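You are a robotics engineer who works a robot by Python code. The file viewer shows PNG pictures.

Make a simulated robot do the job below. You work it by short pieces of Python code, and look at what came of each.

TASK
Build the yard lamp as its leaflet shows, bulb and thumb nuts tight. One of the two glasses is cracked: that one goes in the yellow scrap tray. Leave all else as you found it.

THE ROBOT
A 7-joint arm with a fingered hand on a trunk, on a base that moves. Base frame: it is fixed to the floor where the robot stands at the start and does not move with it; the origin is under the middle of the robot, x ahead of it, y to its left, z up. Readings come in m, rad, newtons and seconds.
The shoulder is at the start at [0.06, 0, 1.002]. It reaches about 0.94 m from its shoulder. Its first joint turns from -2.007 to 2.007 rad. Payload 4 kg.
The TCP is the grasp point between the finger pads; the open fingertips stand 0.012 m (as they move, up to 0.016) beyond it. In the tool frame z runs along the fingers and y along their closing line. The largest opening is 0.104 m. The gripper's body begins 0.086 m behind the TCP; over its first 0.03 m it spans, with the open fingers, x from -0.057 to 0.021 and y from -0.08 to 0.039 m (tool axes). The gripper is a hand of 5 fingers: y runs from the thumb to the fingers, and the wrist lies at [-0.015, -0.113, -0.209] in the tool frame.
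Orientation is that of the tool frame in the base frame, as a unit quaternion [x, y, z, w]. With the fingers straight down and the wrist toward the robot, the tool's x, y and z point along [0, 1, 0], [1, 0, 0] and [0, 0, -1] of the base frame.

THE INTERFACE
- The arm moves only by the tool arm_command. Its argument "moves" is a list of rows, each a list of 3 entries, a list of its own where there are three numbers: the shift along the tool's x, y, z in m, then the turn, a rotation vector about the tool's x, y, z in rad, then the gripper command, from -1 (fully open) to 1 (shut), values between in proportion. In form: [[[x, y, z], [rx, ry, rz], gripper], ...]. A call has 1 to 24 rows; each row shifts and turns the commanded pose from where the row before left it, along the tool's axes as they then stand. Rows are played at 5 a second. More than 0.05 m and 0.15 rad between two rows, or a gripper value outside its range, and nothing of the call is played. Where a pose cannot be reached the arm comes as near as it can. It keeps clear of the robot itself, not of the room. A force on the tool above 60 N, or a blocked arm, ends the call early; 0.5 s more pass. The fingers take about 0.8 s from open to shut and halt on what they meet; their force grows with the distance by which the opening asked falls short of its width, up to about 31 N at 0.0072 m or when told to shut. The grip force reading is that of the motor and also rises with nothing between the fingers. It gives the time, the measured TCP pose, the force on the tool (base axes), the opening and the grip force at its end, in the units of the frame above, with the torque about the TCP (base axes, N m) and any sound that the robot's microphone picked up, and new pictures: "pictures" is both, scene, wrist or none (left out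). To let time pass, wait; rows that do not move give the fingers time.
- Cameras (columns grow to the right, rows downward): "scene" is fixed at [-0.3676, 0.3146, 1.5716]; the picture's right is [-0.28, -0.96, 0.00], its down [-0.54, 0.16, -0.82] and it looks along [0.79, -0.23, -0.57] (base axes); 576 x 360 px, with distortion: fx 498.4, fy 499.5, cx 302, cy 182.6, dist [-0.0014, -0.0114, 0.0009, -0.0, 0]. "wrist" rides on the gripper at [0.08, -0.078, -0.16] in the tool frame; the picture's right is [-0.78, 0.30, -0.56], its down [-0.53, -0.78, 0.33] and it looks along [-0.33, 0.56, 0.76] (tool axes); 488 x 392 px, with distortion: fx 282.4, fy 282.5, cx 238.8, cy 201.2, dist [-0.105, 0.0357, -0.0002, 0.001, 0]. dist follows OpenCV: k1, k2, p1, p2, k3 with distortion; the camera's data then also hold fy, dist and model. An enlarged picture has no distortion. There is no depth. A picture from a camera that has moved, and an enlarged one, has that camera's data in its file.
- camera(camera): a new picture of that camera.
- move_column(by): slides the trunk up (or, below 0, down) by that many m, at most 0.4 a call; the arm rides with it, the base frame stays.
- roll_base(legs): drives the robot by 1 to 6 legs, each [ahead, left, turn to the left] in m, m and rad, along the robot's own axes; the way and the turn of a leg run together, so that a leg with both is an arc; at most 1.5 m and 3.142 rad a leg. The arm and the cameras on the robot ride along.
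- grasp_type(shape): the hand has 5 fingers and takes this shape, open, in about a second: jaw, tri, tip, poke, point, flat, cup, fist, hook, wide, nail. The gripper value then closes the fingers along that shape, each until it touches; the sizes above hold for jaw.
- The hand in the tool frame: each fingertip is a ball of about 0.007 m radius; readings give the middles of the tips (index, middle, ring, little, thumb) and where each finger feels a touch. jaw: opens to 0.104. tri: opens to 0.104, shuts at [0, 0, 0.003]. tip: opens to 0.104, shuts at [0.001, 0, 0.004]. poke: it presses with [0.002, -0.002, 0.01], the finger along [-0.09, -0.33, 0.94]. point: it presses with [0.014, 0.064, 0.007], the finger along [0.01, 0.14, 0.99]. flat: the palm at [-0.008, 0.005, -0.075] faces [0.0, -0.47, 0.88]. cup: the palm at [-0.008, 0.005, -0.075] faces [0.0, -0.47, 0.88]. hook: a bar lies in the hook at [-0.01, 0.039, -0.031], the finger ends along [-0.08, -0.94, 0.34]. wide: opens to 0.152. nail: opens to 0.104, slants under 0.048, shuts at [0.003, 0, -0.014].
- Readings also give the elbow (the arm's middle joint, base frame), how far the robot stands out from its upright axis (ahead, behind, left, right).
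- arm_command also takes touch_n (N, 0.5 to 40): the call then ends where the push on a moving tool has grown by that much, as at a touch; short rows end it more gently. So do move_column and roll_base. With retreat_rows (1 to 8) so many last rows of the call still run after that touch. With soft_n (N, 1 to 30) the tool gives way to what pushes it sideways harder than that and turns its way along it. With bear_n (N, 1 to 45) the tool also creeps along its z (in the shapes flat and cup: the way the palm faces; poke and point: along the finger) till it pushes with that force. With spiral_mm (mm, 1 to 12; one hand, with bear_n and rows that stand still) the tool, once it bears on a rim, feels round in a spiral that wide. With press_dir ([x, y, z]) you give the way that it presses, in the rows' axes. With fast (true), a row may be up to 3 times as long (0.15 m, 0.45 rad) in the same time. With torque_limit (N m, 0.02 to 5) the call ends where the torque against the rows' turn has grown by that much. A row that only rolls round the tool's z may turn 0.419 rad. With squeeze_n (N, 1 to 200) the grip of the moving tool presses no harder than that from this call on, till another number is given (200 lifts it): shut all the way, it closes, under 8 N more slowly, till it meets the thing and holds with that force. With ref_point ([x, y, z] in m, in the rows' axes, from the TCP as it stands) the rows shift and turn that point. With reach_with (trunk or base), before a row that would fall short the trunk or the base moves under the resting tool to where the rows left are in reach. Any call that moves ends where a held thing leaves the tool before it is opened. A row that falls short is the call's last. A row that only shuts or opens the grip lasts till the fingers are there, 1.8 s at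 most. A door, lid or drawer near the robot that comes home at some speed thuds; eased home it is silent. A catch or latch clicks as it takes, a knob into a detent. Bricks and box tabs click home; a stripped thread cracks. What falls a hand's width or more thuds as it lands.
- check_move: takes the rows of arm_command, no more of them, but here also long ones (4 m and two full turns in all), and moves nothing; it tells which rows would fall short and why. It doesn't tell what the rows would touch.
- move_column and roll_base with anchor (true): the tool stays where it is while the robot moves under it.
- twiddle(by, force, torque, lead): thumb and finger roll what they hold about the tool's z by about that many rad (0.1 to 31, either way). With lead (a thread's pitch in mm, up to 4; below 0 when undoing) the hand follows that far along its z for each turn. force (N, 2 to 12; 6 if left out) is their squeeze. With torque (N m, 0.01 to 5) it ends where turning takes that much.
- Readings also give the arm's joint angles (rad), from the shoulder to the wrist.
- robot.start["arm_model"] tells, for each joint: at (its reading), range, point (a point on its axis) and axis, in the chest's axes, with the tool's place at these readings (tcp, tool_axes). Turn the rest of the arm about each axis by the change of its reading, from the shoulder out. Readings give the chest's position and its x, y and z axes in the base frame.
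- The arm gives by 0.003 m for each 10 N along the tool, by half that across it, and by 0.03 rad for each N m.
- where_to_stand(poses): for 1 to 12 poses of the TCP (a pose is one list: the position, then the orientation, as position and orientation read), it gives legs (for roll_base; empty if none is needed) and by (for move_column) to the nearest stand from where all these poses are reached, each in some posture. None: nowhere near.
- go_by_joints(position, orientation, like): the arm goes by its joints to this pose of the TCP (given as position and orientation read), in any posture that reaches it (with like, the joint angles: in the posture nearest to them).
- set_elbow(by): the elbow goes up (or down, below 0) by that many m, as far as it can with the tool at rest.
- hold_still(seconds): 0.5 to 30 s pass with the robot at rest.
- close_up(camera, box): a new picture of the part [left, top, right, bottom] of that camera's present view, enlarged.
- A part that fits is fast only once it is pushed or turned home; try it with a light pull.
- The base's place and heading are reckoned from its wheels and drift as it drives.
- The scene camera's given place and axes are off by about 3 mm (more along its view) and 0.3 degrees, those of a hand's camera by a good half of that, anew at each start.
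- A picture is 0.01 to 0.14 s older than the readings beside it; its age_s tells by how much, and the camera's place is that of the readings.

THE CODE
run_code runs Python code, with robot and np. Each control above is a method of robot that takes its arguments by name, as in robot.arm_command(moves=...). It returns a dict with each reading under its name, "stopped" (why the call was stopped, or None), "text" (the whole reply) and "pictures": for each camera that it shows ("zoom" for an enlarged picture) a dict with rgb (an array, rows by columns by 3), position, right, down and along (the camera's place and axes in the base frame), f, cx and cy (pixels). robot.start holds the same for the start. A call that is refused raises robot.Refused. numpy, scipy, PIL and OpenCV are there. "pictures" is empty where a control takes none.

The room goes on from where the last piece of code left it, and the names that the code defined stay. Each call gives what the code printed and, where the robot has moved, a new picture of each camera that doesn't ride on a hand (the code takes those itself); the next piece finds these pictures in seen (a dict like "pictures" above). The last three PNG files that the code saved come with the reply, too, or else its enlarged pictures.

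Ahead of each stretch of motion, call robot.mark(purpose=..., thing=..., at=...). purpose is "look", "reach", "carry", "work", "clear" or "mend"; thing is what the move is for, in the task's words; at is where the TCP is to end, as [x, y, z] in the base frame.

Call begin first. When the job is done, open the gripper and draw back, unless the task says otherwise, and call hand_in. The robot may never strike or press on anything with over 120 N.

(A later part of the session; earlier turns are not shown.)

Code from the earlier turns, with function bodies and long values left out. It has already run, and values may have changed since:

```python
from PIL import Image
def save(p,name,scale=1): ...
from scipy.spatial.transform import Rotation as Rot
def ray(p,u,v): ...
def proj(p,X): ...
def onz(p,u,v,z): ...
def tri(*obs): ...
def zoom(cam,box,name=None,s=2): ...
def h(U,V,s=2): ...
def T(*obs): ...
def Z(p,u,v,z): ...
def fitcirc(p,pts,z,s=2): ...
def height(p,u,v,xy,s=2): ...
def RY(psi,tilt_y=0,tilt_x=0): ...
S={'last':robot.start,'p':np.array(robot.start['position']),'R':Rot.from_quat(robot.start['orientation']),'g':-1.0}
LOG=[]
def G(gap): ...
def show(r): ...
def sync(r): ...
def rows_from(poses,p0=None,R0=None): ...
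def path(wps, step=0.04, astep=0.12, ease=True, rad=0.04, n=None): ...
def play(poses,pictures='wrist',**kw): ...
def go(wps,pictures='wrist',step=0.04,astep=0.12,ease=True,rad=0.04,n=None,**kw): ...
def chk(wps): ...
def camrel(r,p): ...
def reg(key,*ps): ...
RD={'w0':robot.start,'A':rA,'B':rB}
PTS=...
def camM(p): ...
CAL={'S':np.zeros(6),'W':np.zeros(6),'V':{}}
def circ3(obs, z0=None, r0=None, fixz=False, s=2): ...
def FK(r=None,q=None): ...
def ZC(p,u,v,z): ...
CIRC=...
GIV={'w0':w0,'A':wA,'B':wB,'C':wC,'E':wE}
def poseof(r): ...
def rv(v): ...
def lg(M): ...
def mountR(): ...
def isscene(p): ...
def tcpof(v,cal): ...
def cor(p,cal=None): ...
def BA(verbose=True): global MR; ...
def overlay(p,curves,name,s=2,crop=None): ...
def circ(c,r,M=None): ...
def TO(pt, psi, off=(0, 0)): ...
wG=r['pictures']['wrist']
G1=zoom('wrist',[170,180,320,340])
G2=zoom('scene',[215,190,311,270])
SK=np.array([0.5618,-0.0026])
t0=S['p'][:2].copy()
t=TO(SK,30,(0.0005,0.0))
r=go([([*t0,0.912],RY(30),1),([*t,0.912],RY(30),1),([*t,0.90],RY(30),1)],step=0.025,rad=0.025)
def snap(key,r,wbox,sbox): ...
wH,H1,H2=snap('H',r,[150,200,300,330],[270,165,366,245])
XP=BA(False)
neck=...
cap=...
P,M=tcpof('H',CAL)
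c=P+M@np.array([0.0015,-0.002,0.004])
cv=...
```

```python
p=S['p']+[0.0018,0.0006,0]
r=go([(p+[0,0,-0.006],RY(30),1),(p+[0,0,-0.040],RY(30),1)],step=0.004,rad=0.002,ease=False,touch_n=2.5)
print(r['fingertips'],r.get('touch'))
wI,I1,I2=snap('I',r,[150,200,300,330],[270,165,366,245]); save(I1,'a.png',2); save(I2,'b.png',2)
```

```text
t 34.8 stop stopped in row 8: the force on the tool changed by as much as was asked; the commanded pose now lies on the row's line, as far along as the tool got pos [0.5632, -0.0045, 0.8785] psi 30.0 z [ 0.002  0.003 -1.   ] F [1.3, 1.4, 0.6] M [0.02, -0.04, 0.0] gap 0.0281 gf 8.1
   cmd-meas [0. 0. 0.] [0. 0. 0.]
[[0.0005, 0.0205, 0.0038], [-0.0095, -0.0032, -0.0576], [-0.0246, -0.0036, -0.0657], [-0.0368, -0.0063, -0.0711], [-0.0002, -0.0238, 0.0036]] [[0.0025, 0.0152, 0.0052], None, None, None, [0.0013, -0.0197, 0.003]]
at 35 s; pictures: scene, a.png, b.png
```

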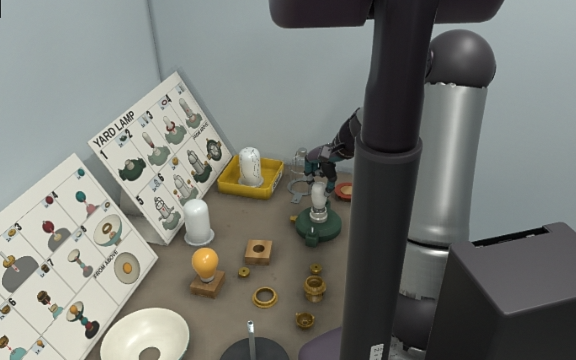

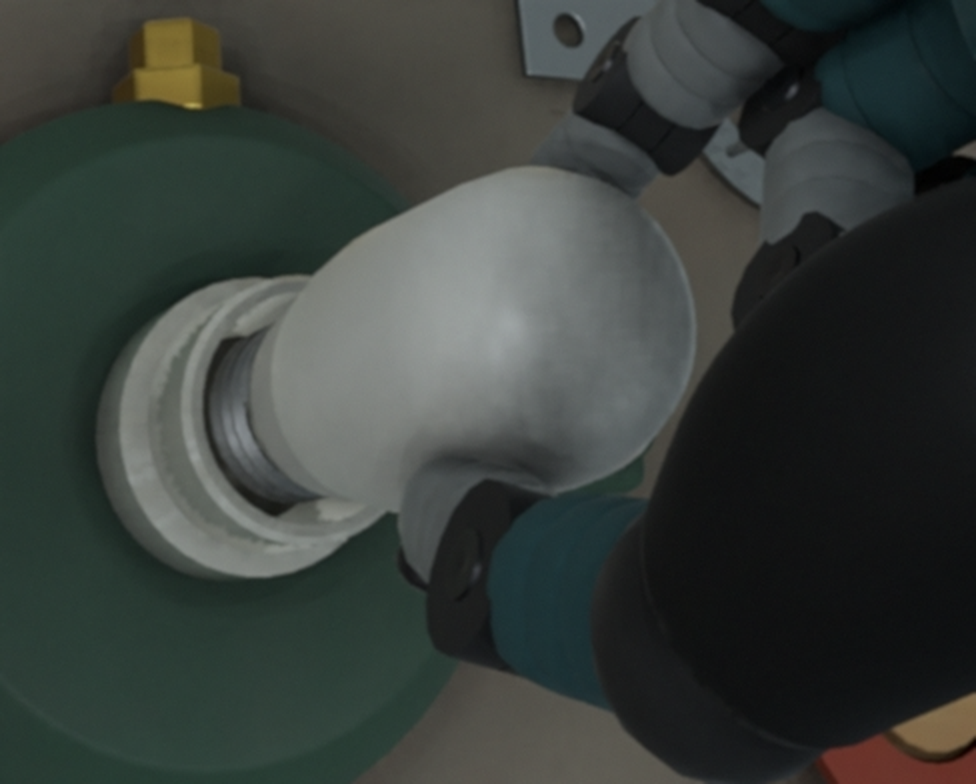

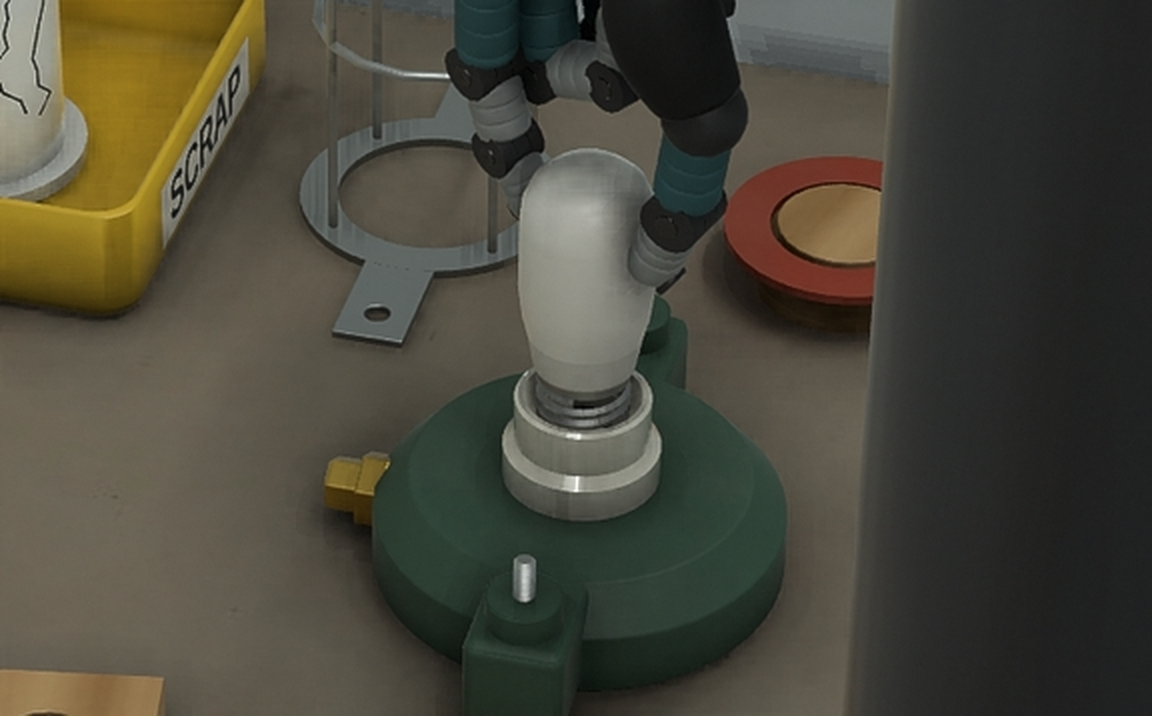

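```python
robot.mark(purpose='work',thing='bulb',at=[0.563,-0.004,0.868])
r=robot.twiddle(by=6.28,force=6,torque=0.12,lead=3.6); LOG.append(r); sync(r); print(r['text'])
wJ,J1,J2=snap('J',r,[150,200,300,330],[270,165,366,245]); save(J1,'a.png',2); save(J2,'b.png',2)
```

```text
t: 55.3
position: [0.5624, -0.0027, 0.8744]
orientation: [0.5, 0.866, 0.002, 0.001]
wrist_force: [-0.4, 0.0, -0.2]
moment: [0.02, 0.03, 0.03]
finger_gap: 0.0355
gripper_force: 0.1
shape: tip
fingertips: [[0.0072, 0.0241, 0.0048], [-0.0089, -0.004, -0.0512], [-0.024, -0.0048, -0.0588], [-0.0369, -0.0075, -0.0656], [-0.0066, -0.0264, 0.0026]]
joint angles: [0.485, 0.483, 0.38, 1.838, 0.623, 0.41, -1.234]
elbow: [0.2034, -0.0755, 1.3111]
trunk travel left (down, up): [-0.581, 0.409]
robot x, y, heading: [0.0008, -0.0006, 0.0]
stands out: [0.615, 0.276, 0.276, 0.276]
chest position: [0.0015, 0.0005, 0.9998]
chest axes: [[1.0, -0.0001, -0.0014], [0.0001, 1.0, -0.0003], [0.0014, 0.0003, 1.0]]
fingers rolled: 6.266
strokes: 10
at 55 s; pictures: scene, a.png, b.png
```

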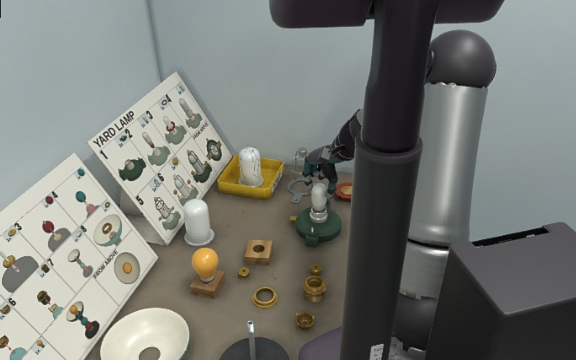

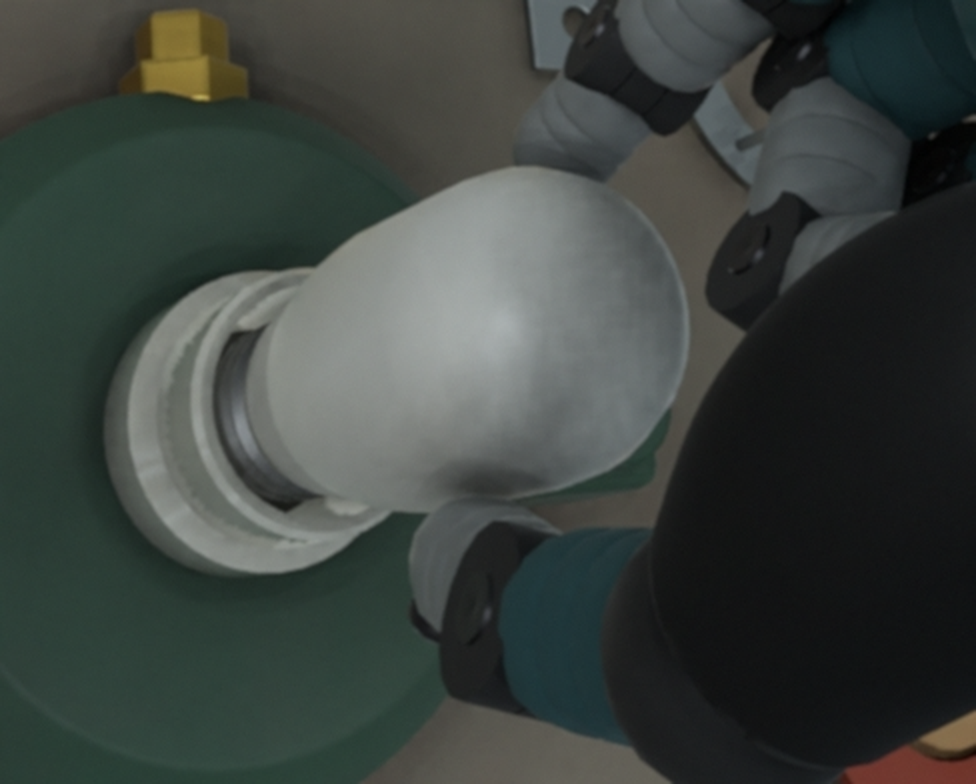

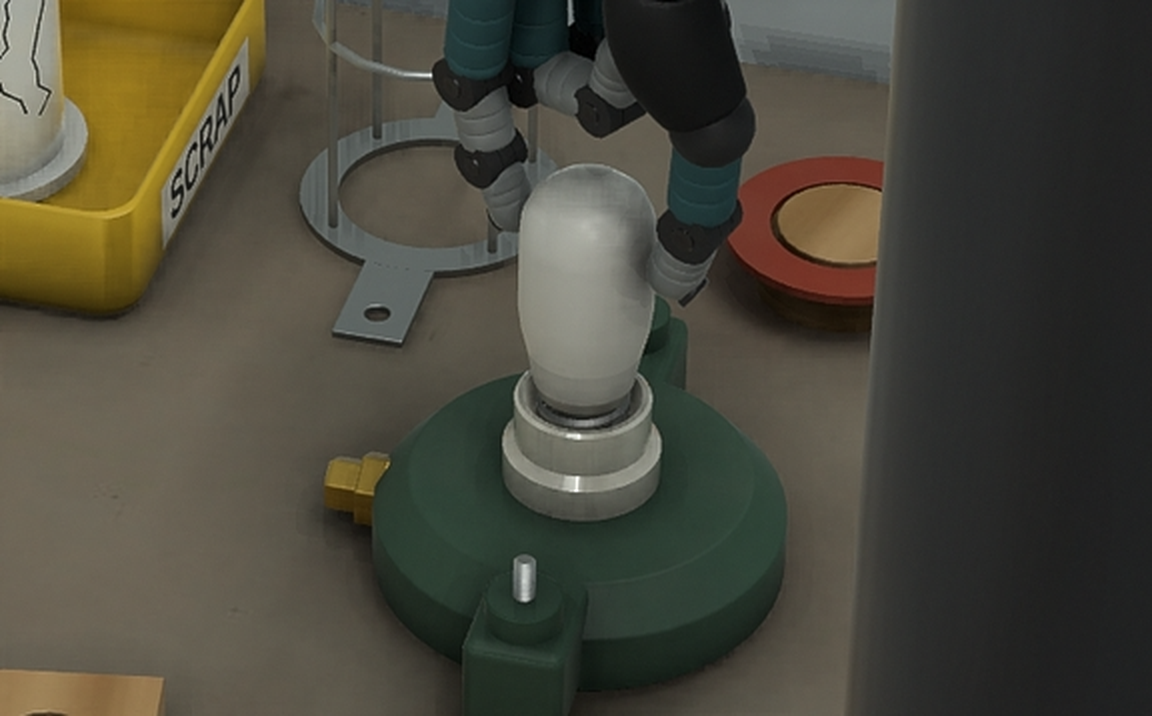

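```python
r=robot.twiddle(by=18,force=8,torque=0.2,lead=3.6); LOG.append(r); sync(r); print(r['text'])
wK,K1,K2=snap('K',r,[150,200,300,330],[270,165,366,245]); save(K1,'a.png',2); save(K2,'b.png',2)
```

```text
t: 110.4
position: [0.5865, -0.0299, 0.8383]
orientation: [0.859, 0.511, -0.007, -0.022]
wrist_force: [2.7, -1.1, 0.2]
mean force: [5.64, -2.47, 0.61]
moment: [0.04, 0.12, 0.0]
finger_gap: 0.047
gripper_force: 0.0
shape: tip
fingertips: [[0.0002, 0.0298, 0.0048], [-0.0082, -0.0037, -0.0471], [-0.0248, -0.0067, -0.0551], [-0.0358, -0.0092, -0.0614], [0.0002, -0.0326, 0.003]]
touch: [-, -, -, -, [-0.001, -0.0492, -0.0263]]
joint angles: [-0.585, 0.675, -0.754, 1.822, 0.517, 0.283, 0.115]
elbow: [0.2416, 0.1195, 1.2734]
trunk travel left (down, up): [-0.581, 0.409]
robot x, y, heading: [0.0007, -0.0006, 0.0]
stands out: [0.639, 0.276, 0.276, 0.276]
chest position: [0.0016, 0.001, 1.0016]
chest axes: [[1.0, 0.0001, -0.0017], [-0.0001, 1.0, -0.0008], [0.0017, 0.0008, 1.0]]
fingers rolled: 7.138
strokes: 13
stopped: it turns too hard, or the strokes slip, at about 0.16 N m
at 110 s; pictures: scene, a.png, b.png
```

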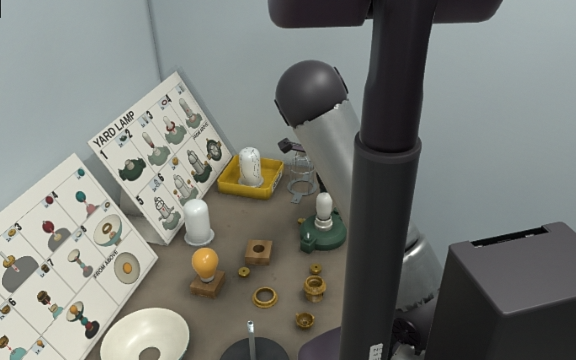

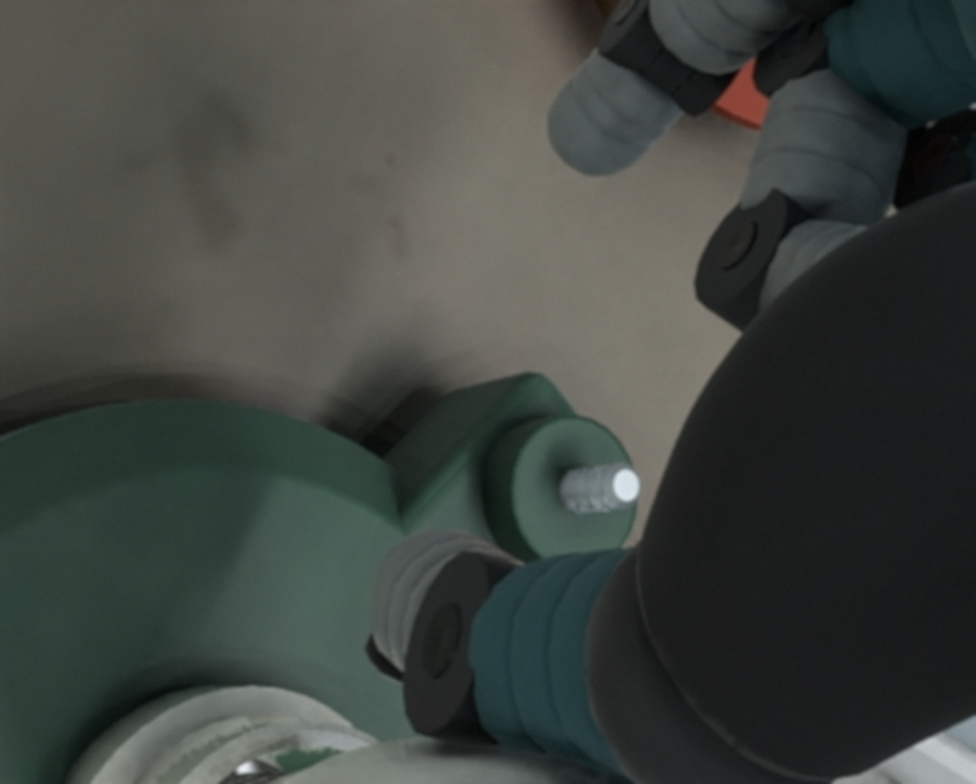

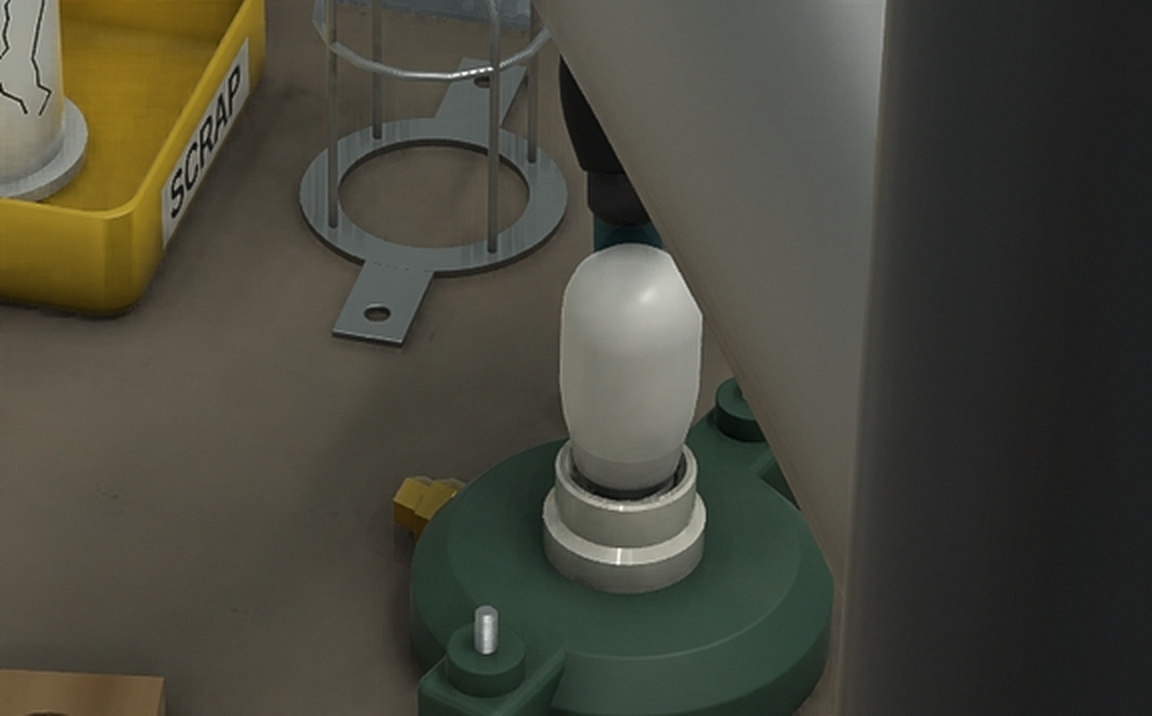

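```python
save(wK,'a.png',2)
K3=zoom('scene',[255,140,385,290],'b.png'); reg('S',K3)
sN=ZC(K2,486,613,0.8115); so=ZC(K2,627,476,0.8165); print(sN,so,np.degrees(np.arctan2(*(so-sN)[[1,0]])),np.linalg.norm((so-sN)[:2]))
```

```text
[0.4873 0.0477 0.8115] [ 0.5253 -0.0034  0.8165] -53.41546061547302 0.06366112884519874
at 110 s; pictures: a.png, b.png
```

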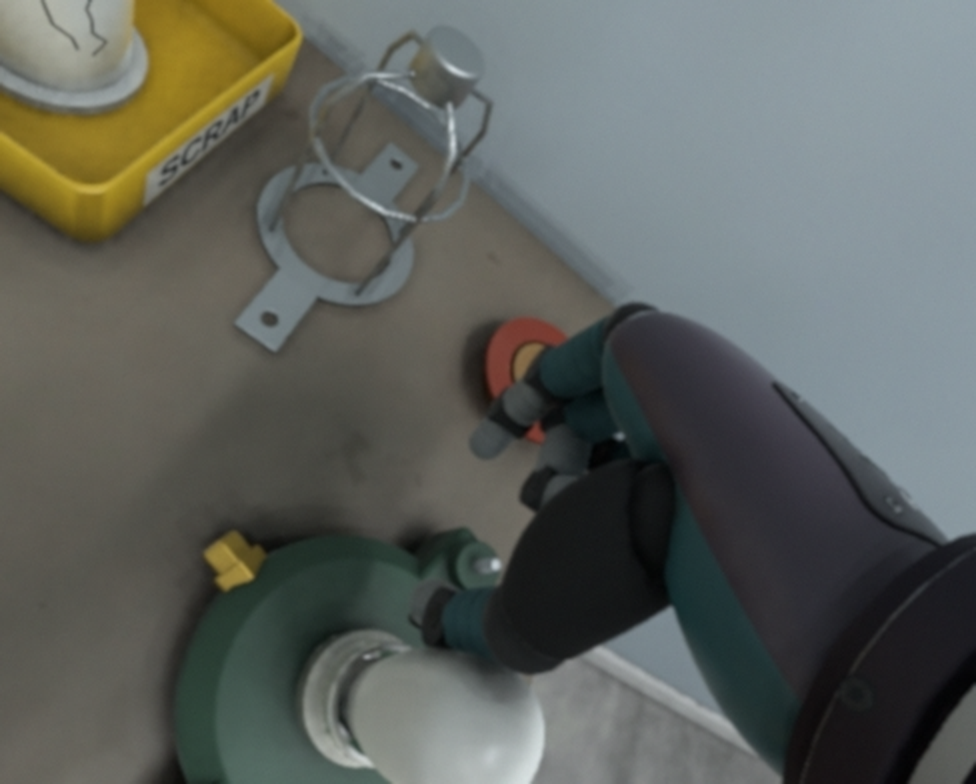

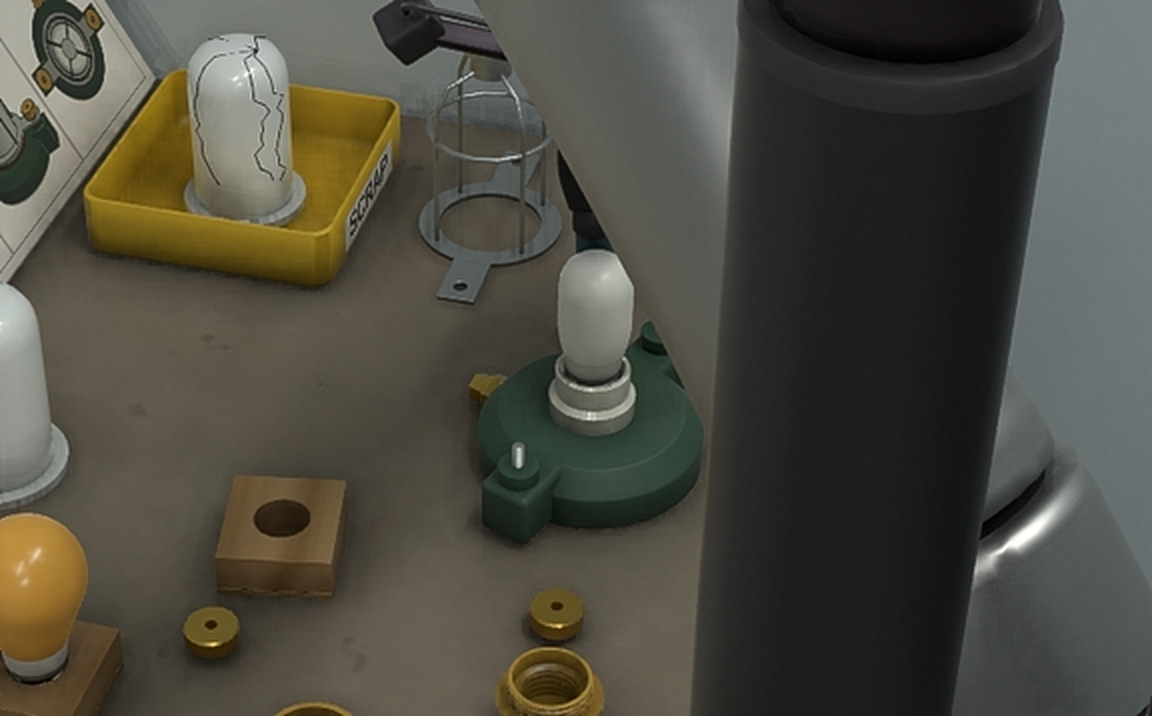

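```python
robot.mark(purpose='mend',thing='bulb',at=[0.527,-0.003,0.915])
S['g']=G(0.047)
p=S['p'].copy(); yv=S['R'].apply([0,1,0]); yv[2]=0
r=go([(p+0.009*yv+[0,0,0.002],RY(-28),S['g']),(np.r_[(p+0.009*yv)[:2],0.915],RY(-28),S['g']),([0.527,-0.003,0.915],RY(40),G(0.08))],step=0.02,rad=0.012)
print(r['joint angles'],r['elbow'])
wL,L1,L2=snap('L',r,[90,190,300,360],[270,185,366,260]); save(L1,'a.png',2); save(L2,'b.png',2)
```

```text
t 114.2 stop None pos [0.5261, -0.0034, 0.9151] psi 39.9 z [-0.001  0.003 -1.   ] F [0.7, 0.4, -1.0] M [0.0, 0.04, 0.06] gap 0.0808 gf 0.2
   cmd-meas [ 0.0009  0.0004 -0.0001] [-0.003 -0.001  0.001]
[0.22, 0.339, -0.003, 1.868, 0.846, 0.696, -1.524] [0.1743, -0.0249, 1.331]
at 114 s; pictures: scene, a.png, b.png
```

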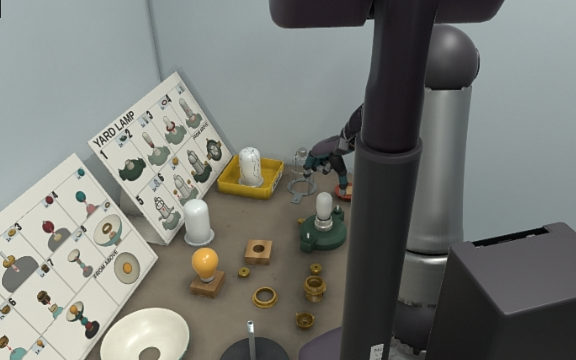

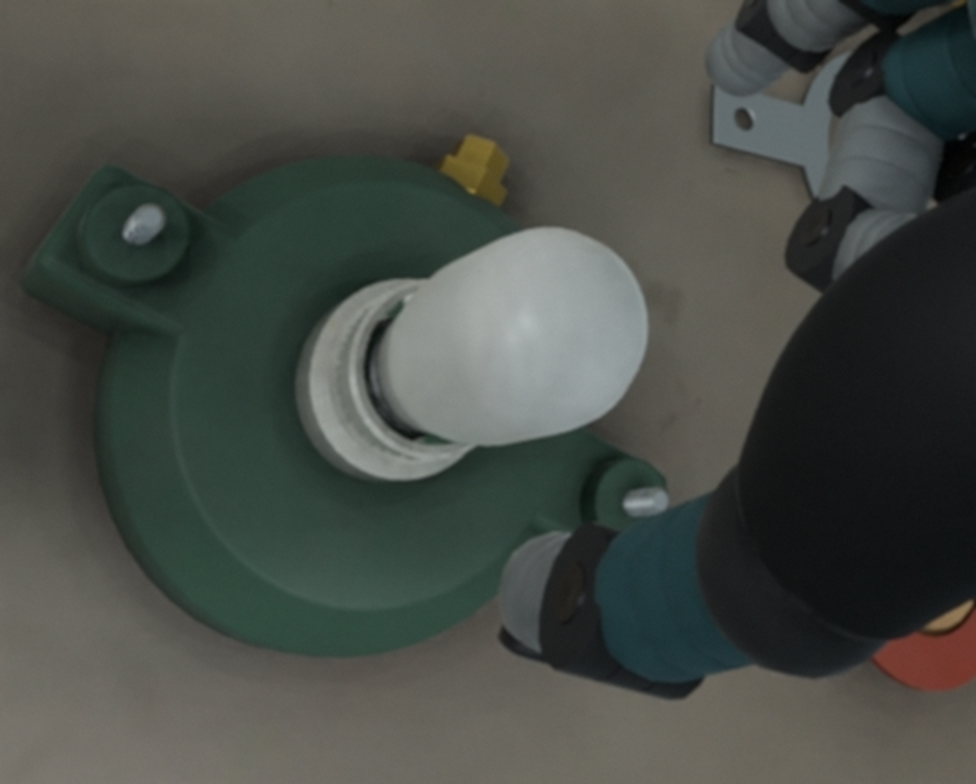

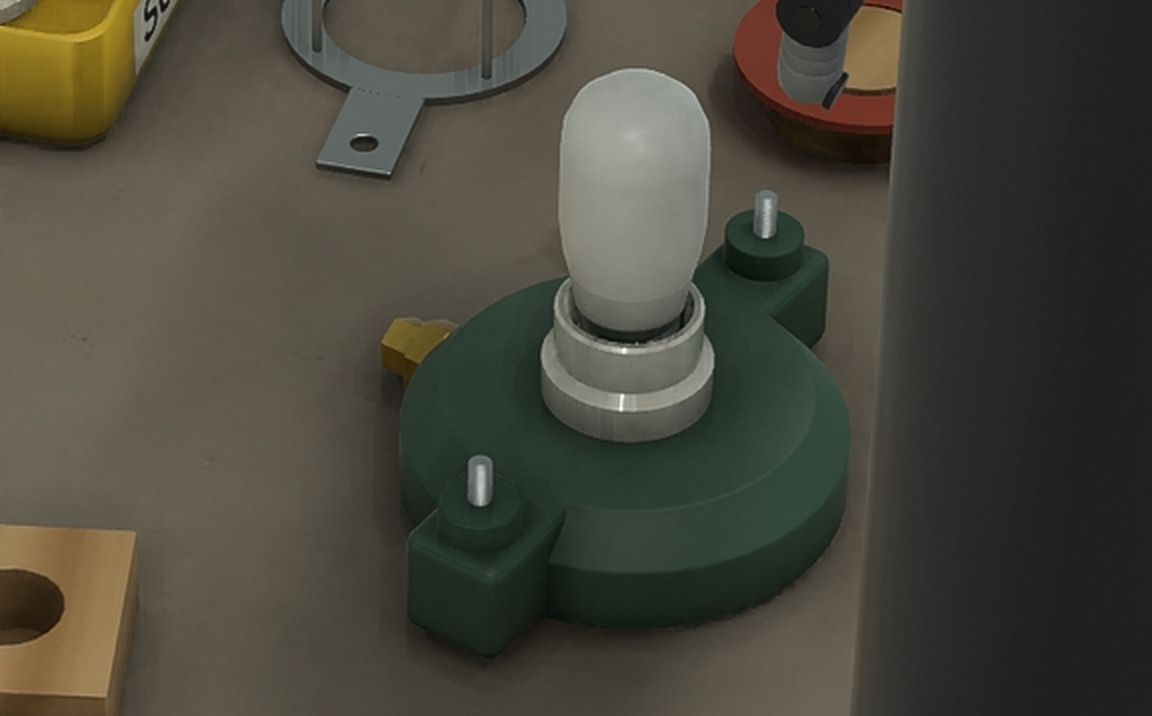

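```python
PTS['hole']+= [(L1,744,118),(L2,364,142)]; PTS['tabR']+=[(L1,713,144),(L2,390,176)]
PTS['sN2']=[(L1,148,216),(L2,481,463)]; PTS['sF2']=[(L1,657,500),(L2,766,198)]
XP=BA(False); print(CAL['V']['L'],XP['sN2'],XP['sF2'])
def basepose(a,b):
    d=b-a; return (a+b)/2,np.degrees(np.arctan2(d[1],d[0])),np.linalg.norm(d)
print(basepose(XP['sN2'],XP['sF2']),basepose(XP['studN'],XP['studF']))
B2c=basepose(XP['sN2'],XP['sF2'])[0][:2]
def hC(p,u,v,xy): return height(cor(p),u,v,xy)
print('bulb top silhouettes: I,J,L', hC(I2,588,149,SK),hC(J2,588,164,SK),hC(L2,637,68,B2c))
dirv=np.array([-0.93,0.33]); dirv/=np.linalg.norm(dirv)
print('neck edge',hC(I2,585,394,SK+0.0139*dirv),hC(J2,585,407,SK+0.0139*dirv),hC(L2,630,332,B2c+0.0139*dirv))
L3=zoom('scene',[305,200,345,235],'a.png'); L4=zoom('wrist',[150,245,215,300],'b.png')
L5=zoom('scene',[160,98,196,135],'c.png')
```

```text
[ 0.0011 -0.0005 -0.0008 -0.003  -0.0001 -0.0004] [0.4867 0.0477 0.8119] [ 0.5704 -0.0561  0.8099]
(array([ 0.5285, -0.0042,  0.8109]), np.float64(-51.13076822891696), np.float64(0.13334501004667085)) (array([ 0.5614, -0.0025,  0.8111]), np.float64(-31.265756024431738), np.float64(0.13284347462594573))
bulb top silhouettes: I,J,L (np.float64(0.8992), 0.0004) (np.float64(0.8943), 0.0003) (np.float64(0.8911), 0.0002)
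neck edge (np.float64(0.8281), 0.0007) (np.float64(0.8237), 0.0008) (np.float64(0.8199), 0.0002)
at 114 s; pictures: a.png, b.png, c.png
```

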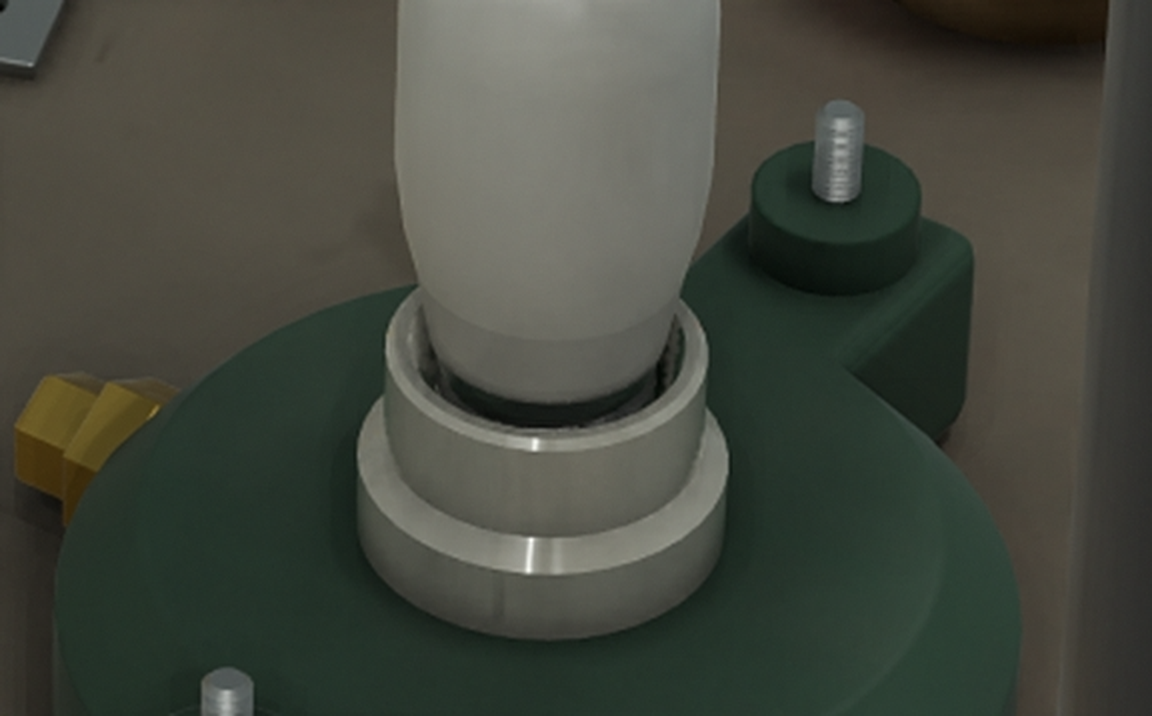

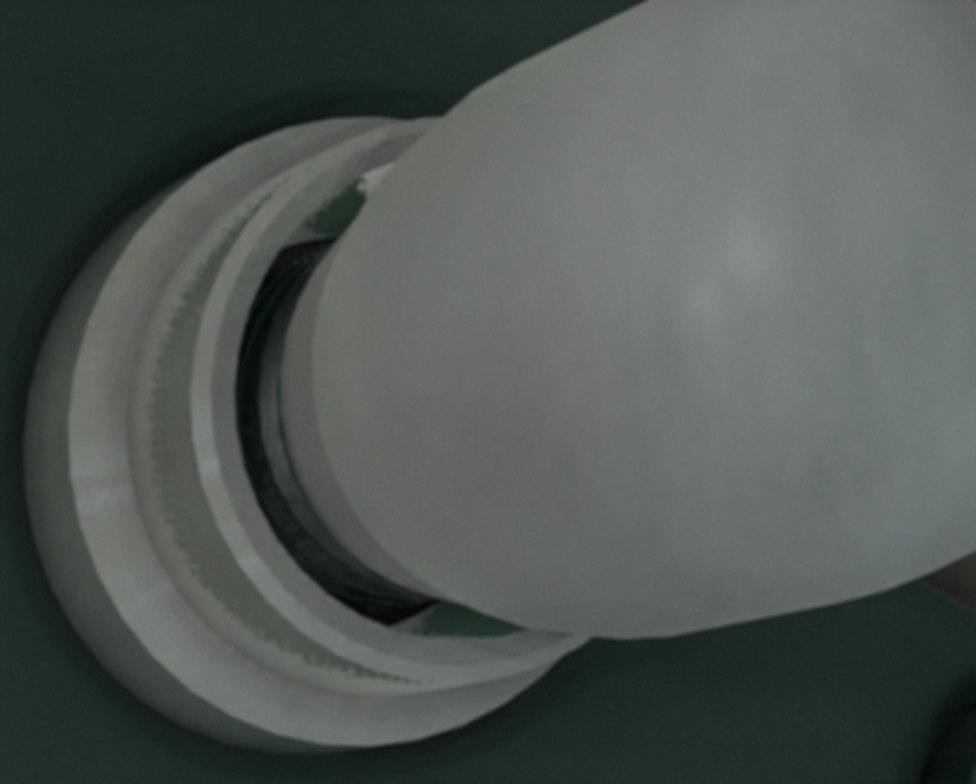

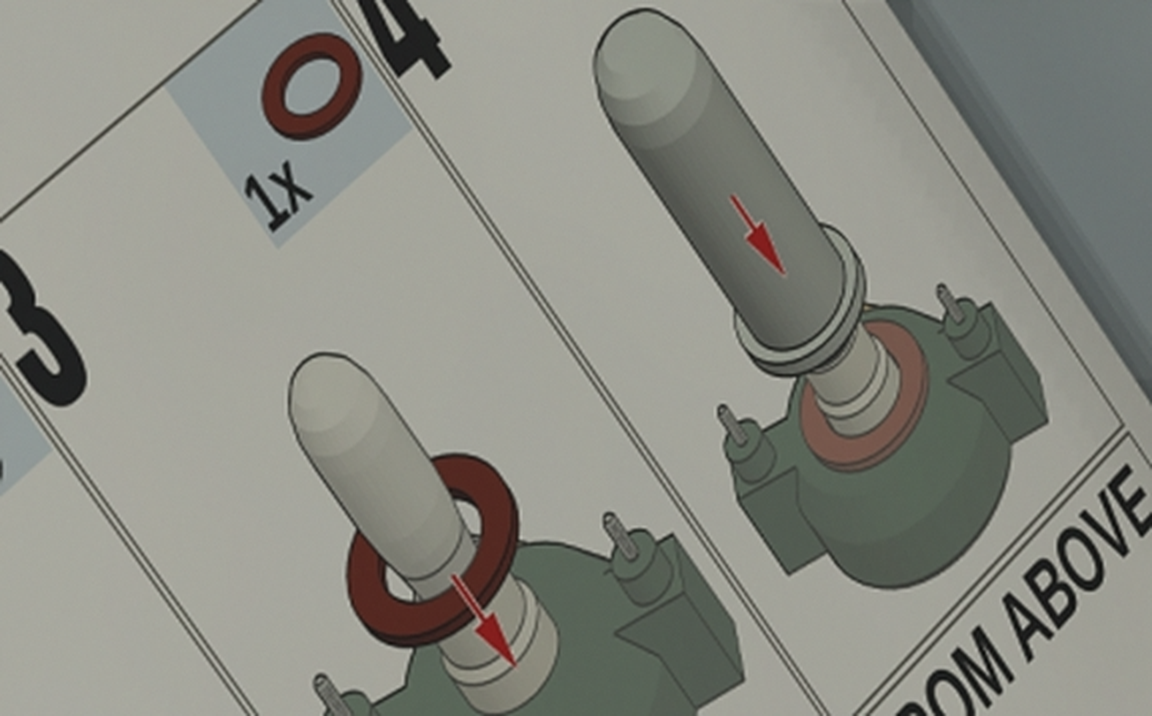

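```python
robot.mark(purpose='reach',thing='bulb',at=[0.5285,-0.004,0.865])
r=robot.grasp_type(shape='tri'); S['g']=-1
S['p']=tcpof('L',CAL)[0]; S['R']=RY(40)
t=TO(B2c,40,(0.0,-0.001))
r=go([([*t,0.865],RY(40),G(0.055))],step=0.018,pictures=None); print(r['fingertips'])
r=play([(S['p'],S['R'],1.0)],squeeze_n=16); print(r['fingertips'],r.get('touch'))
wM,M1,M2=snap('M',r,[90,190,300,360],[270,185,366,260]); save(M1,'a.png',2); save(M2,'b.png',2)
```

```text
t 116.8 stop None pos [0.5282, -0.0025, 0.8635] psi 39.9 z [-0.002  0.001 -1.   ] F [-0.4, 0.1, 0.4] M [0.0, 0.0, 0.02] gap 0.0566 gf 0.1
   cmd-meas [ 0.0011 -0.0011  0.0015] [-0.001 -0.002  0.001]
[[0.0093, 0.0353, 0.0042], [-0.0091, 0.0351, 0.0041], [-0.0248, -0.0067, -0.0551], [-0.0358, -0.0092, -0.0614], [0.0003, -0.036, 0.0034]]
t 118.4 stop None pos [0.528, -0.0028, 0.8634] psi 39.9 z [-0.002  0.001 -1.   ] F [-0.2, 0.3, 1.0] M [0.03, -0.01, 0.02] gap 0.0268 gf 11.5
   cmd-meas [ 0.0013 -0.0008  0.0016] [-0.001 -0.002  0.001]
[[0.0089, 0.0189, 0.0038], [-0.0095, 0.0196, 0.0039], [-0.0253, -0.007, -0.0584], [-0.0358, -0.0084, -0.065], [-0.0002, -0.023, 0.0031]] [[0.0069, 0.0152, 0.0041], [-0.0073, 0.0139, 0.0041], None, None, [-0.0002, -0.0195, 0.0031]]
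at 118 s; pictures: scene, a.png, b.png
```

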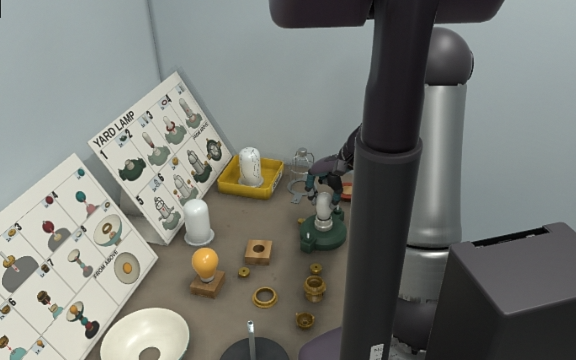

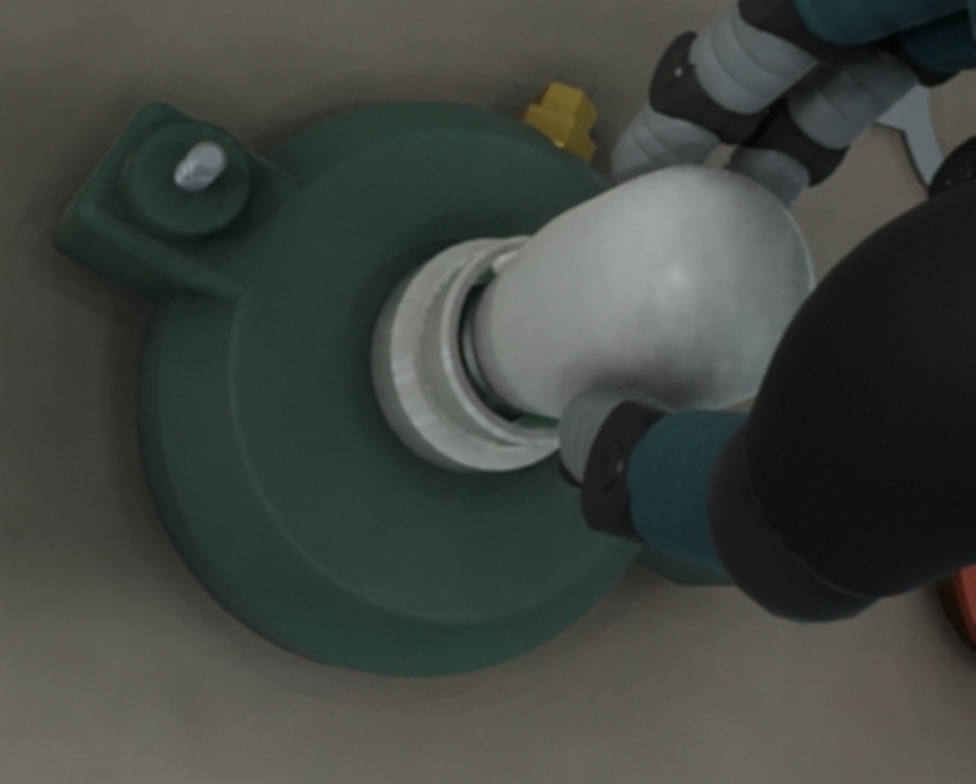

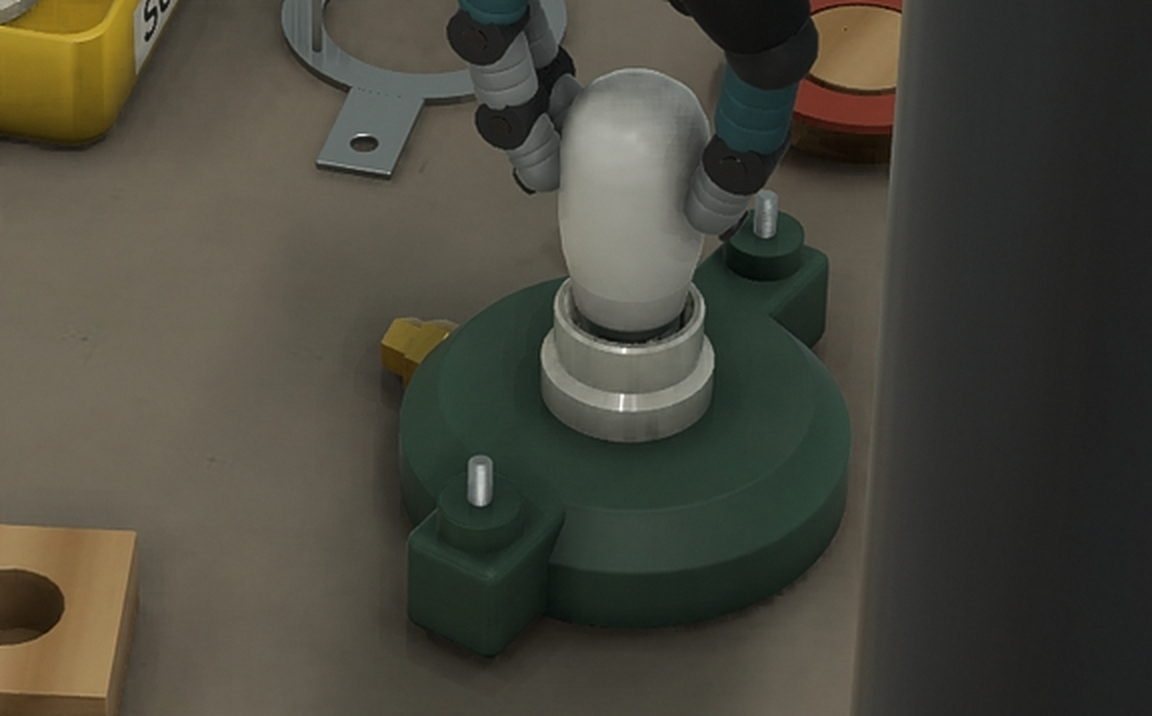

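```python
robot.mark(purpose='work',thing='bulb',at=[0.528,-0.003,0.863])
def turn(ang,n,off,**kw):
    p0=S['p'].copy();R0=S['R']; c=p0+R0.apply(off); poses=[]
    for a in np.linspace(0,ang,n+1)[1:]:
        R=R0*Rot.from_rotvec([0,0,a]); poses.append((c-R.apply(off),R,S['g']))
    return play(poses,**kw)
r=turn(0.175,9,[0,-0.0015,0],torque_limit=0.22); print(r['fingertips'],r.get('touch')); print(r['text'][-200:])
N2=zoom('scene',[270,185,366,260],'b.png')
```

```text
t 121.6 stop stopped in row 8: the torque grew by the amount asked; the commanded pose is now the measured one pos [0.5281, -0.0025, 0.8635] psi 33.0 z [-0.001 -0.002 -1.   ] F [0.7, 2.4, 0.0] M [0.01, 0.02, 0.28] gap 0.0247 gf 15.9
   cmd-meas [0. 0. 0.] [0. 0. 0.]
[[0.0099, 0.0177, 0.0037], [-0.0079, 0.0195, 0.004], [-0.025, -0.0042, -0.0649], [-0.0369, -0.0053, -0.0714], [-0.0005, -0.025, 0.003]] [[0.0083, 0.0157, 0.0038], [-0.0067, 0.0144, 0.0033], None, None, [-0.0012, -0.0197, 0.0023]]
n: [0.0015, 0.0, 1.0016]
chest axes: [[1.0, 0.0, -0.0014], [0.0, 1.0, -0.0005], [0.0014, 0.0005, 1.0]]
stopped in row 8: the torque grew by the amount asked; the commanded pose is now the measured one
at 122 s; pictures: scene, b.png
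```

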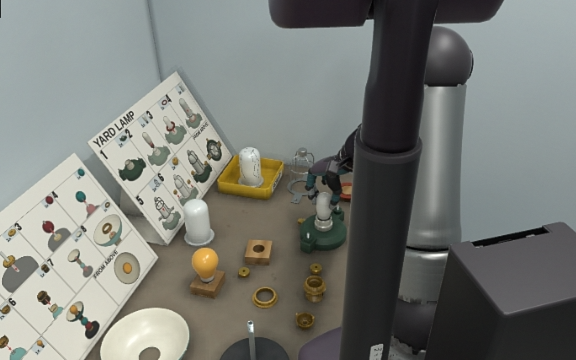

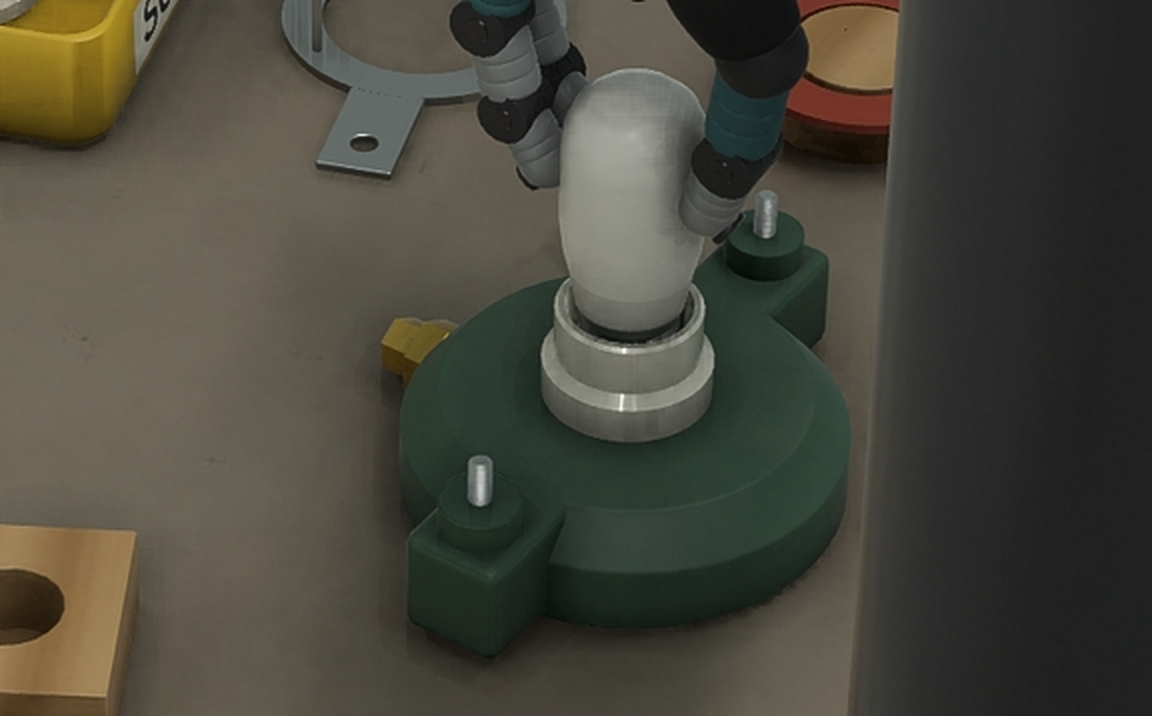

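```python
r=turn(0.09,5,[0,-0.0015,0],torque_limit=0.1); print(r['fingertips'],r.get('touch'))
N3=zoom('scene',[270,185,366,260],'b.png')
d=np.abs(N3['rgb'].astype(int)-L2['rgb'].astype(int)).sum(2); Image.fromarray(np.clip(d*2,0,255).astype(np.uint8)).resize((1152,716)).save('a.png')
```

```text
t 122.7 stop stopped in row 4: the torque grew by the amount asked; the commanded pose is now the measured one pos [0.528, -0.0024, 0.8636] psi 31.7 z [-0.001 -0.002 -1.   ] F [0.2, 1.0, -0.2] M [0.0, -0.01, 0.29] gap 0.0238 gf 16.4
   cmd-meas [0. 0. 0.] [0. 0. 0.]
[[0.0099, 0.0177, 0.0037], [-0.0079, 0.0195, 0.004], [-0.025, -0.0042, -0.0649], [-0.0369, -0.0053, -0.0714], [-0.0005, -0.025, 0.003]] [[0.0073, 0.0154, 0.0033], [-0.0071, 0.015, 0.0043], None, None, [-0.0011, -0.02, 0.0026]]
at 123 s; pictures: scene, b.png, a.png
```

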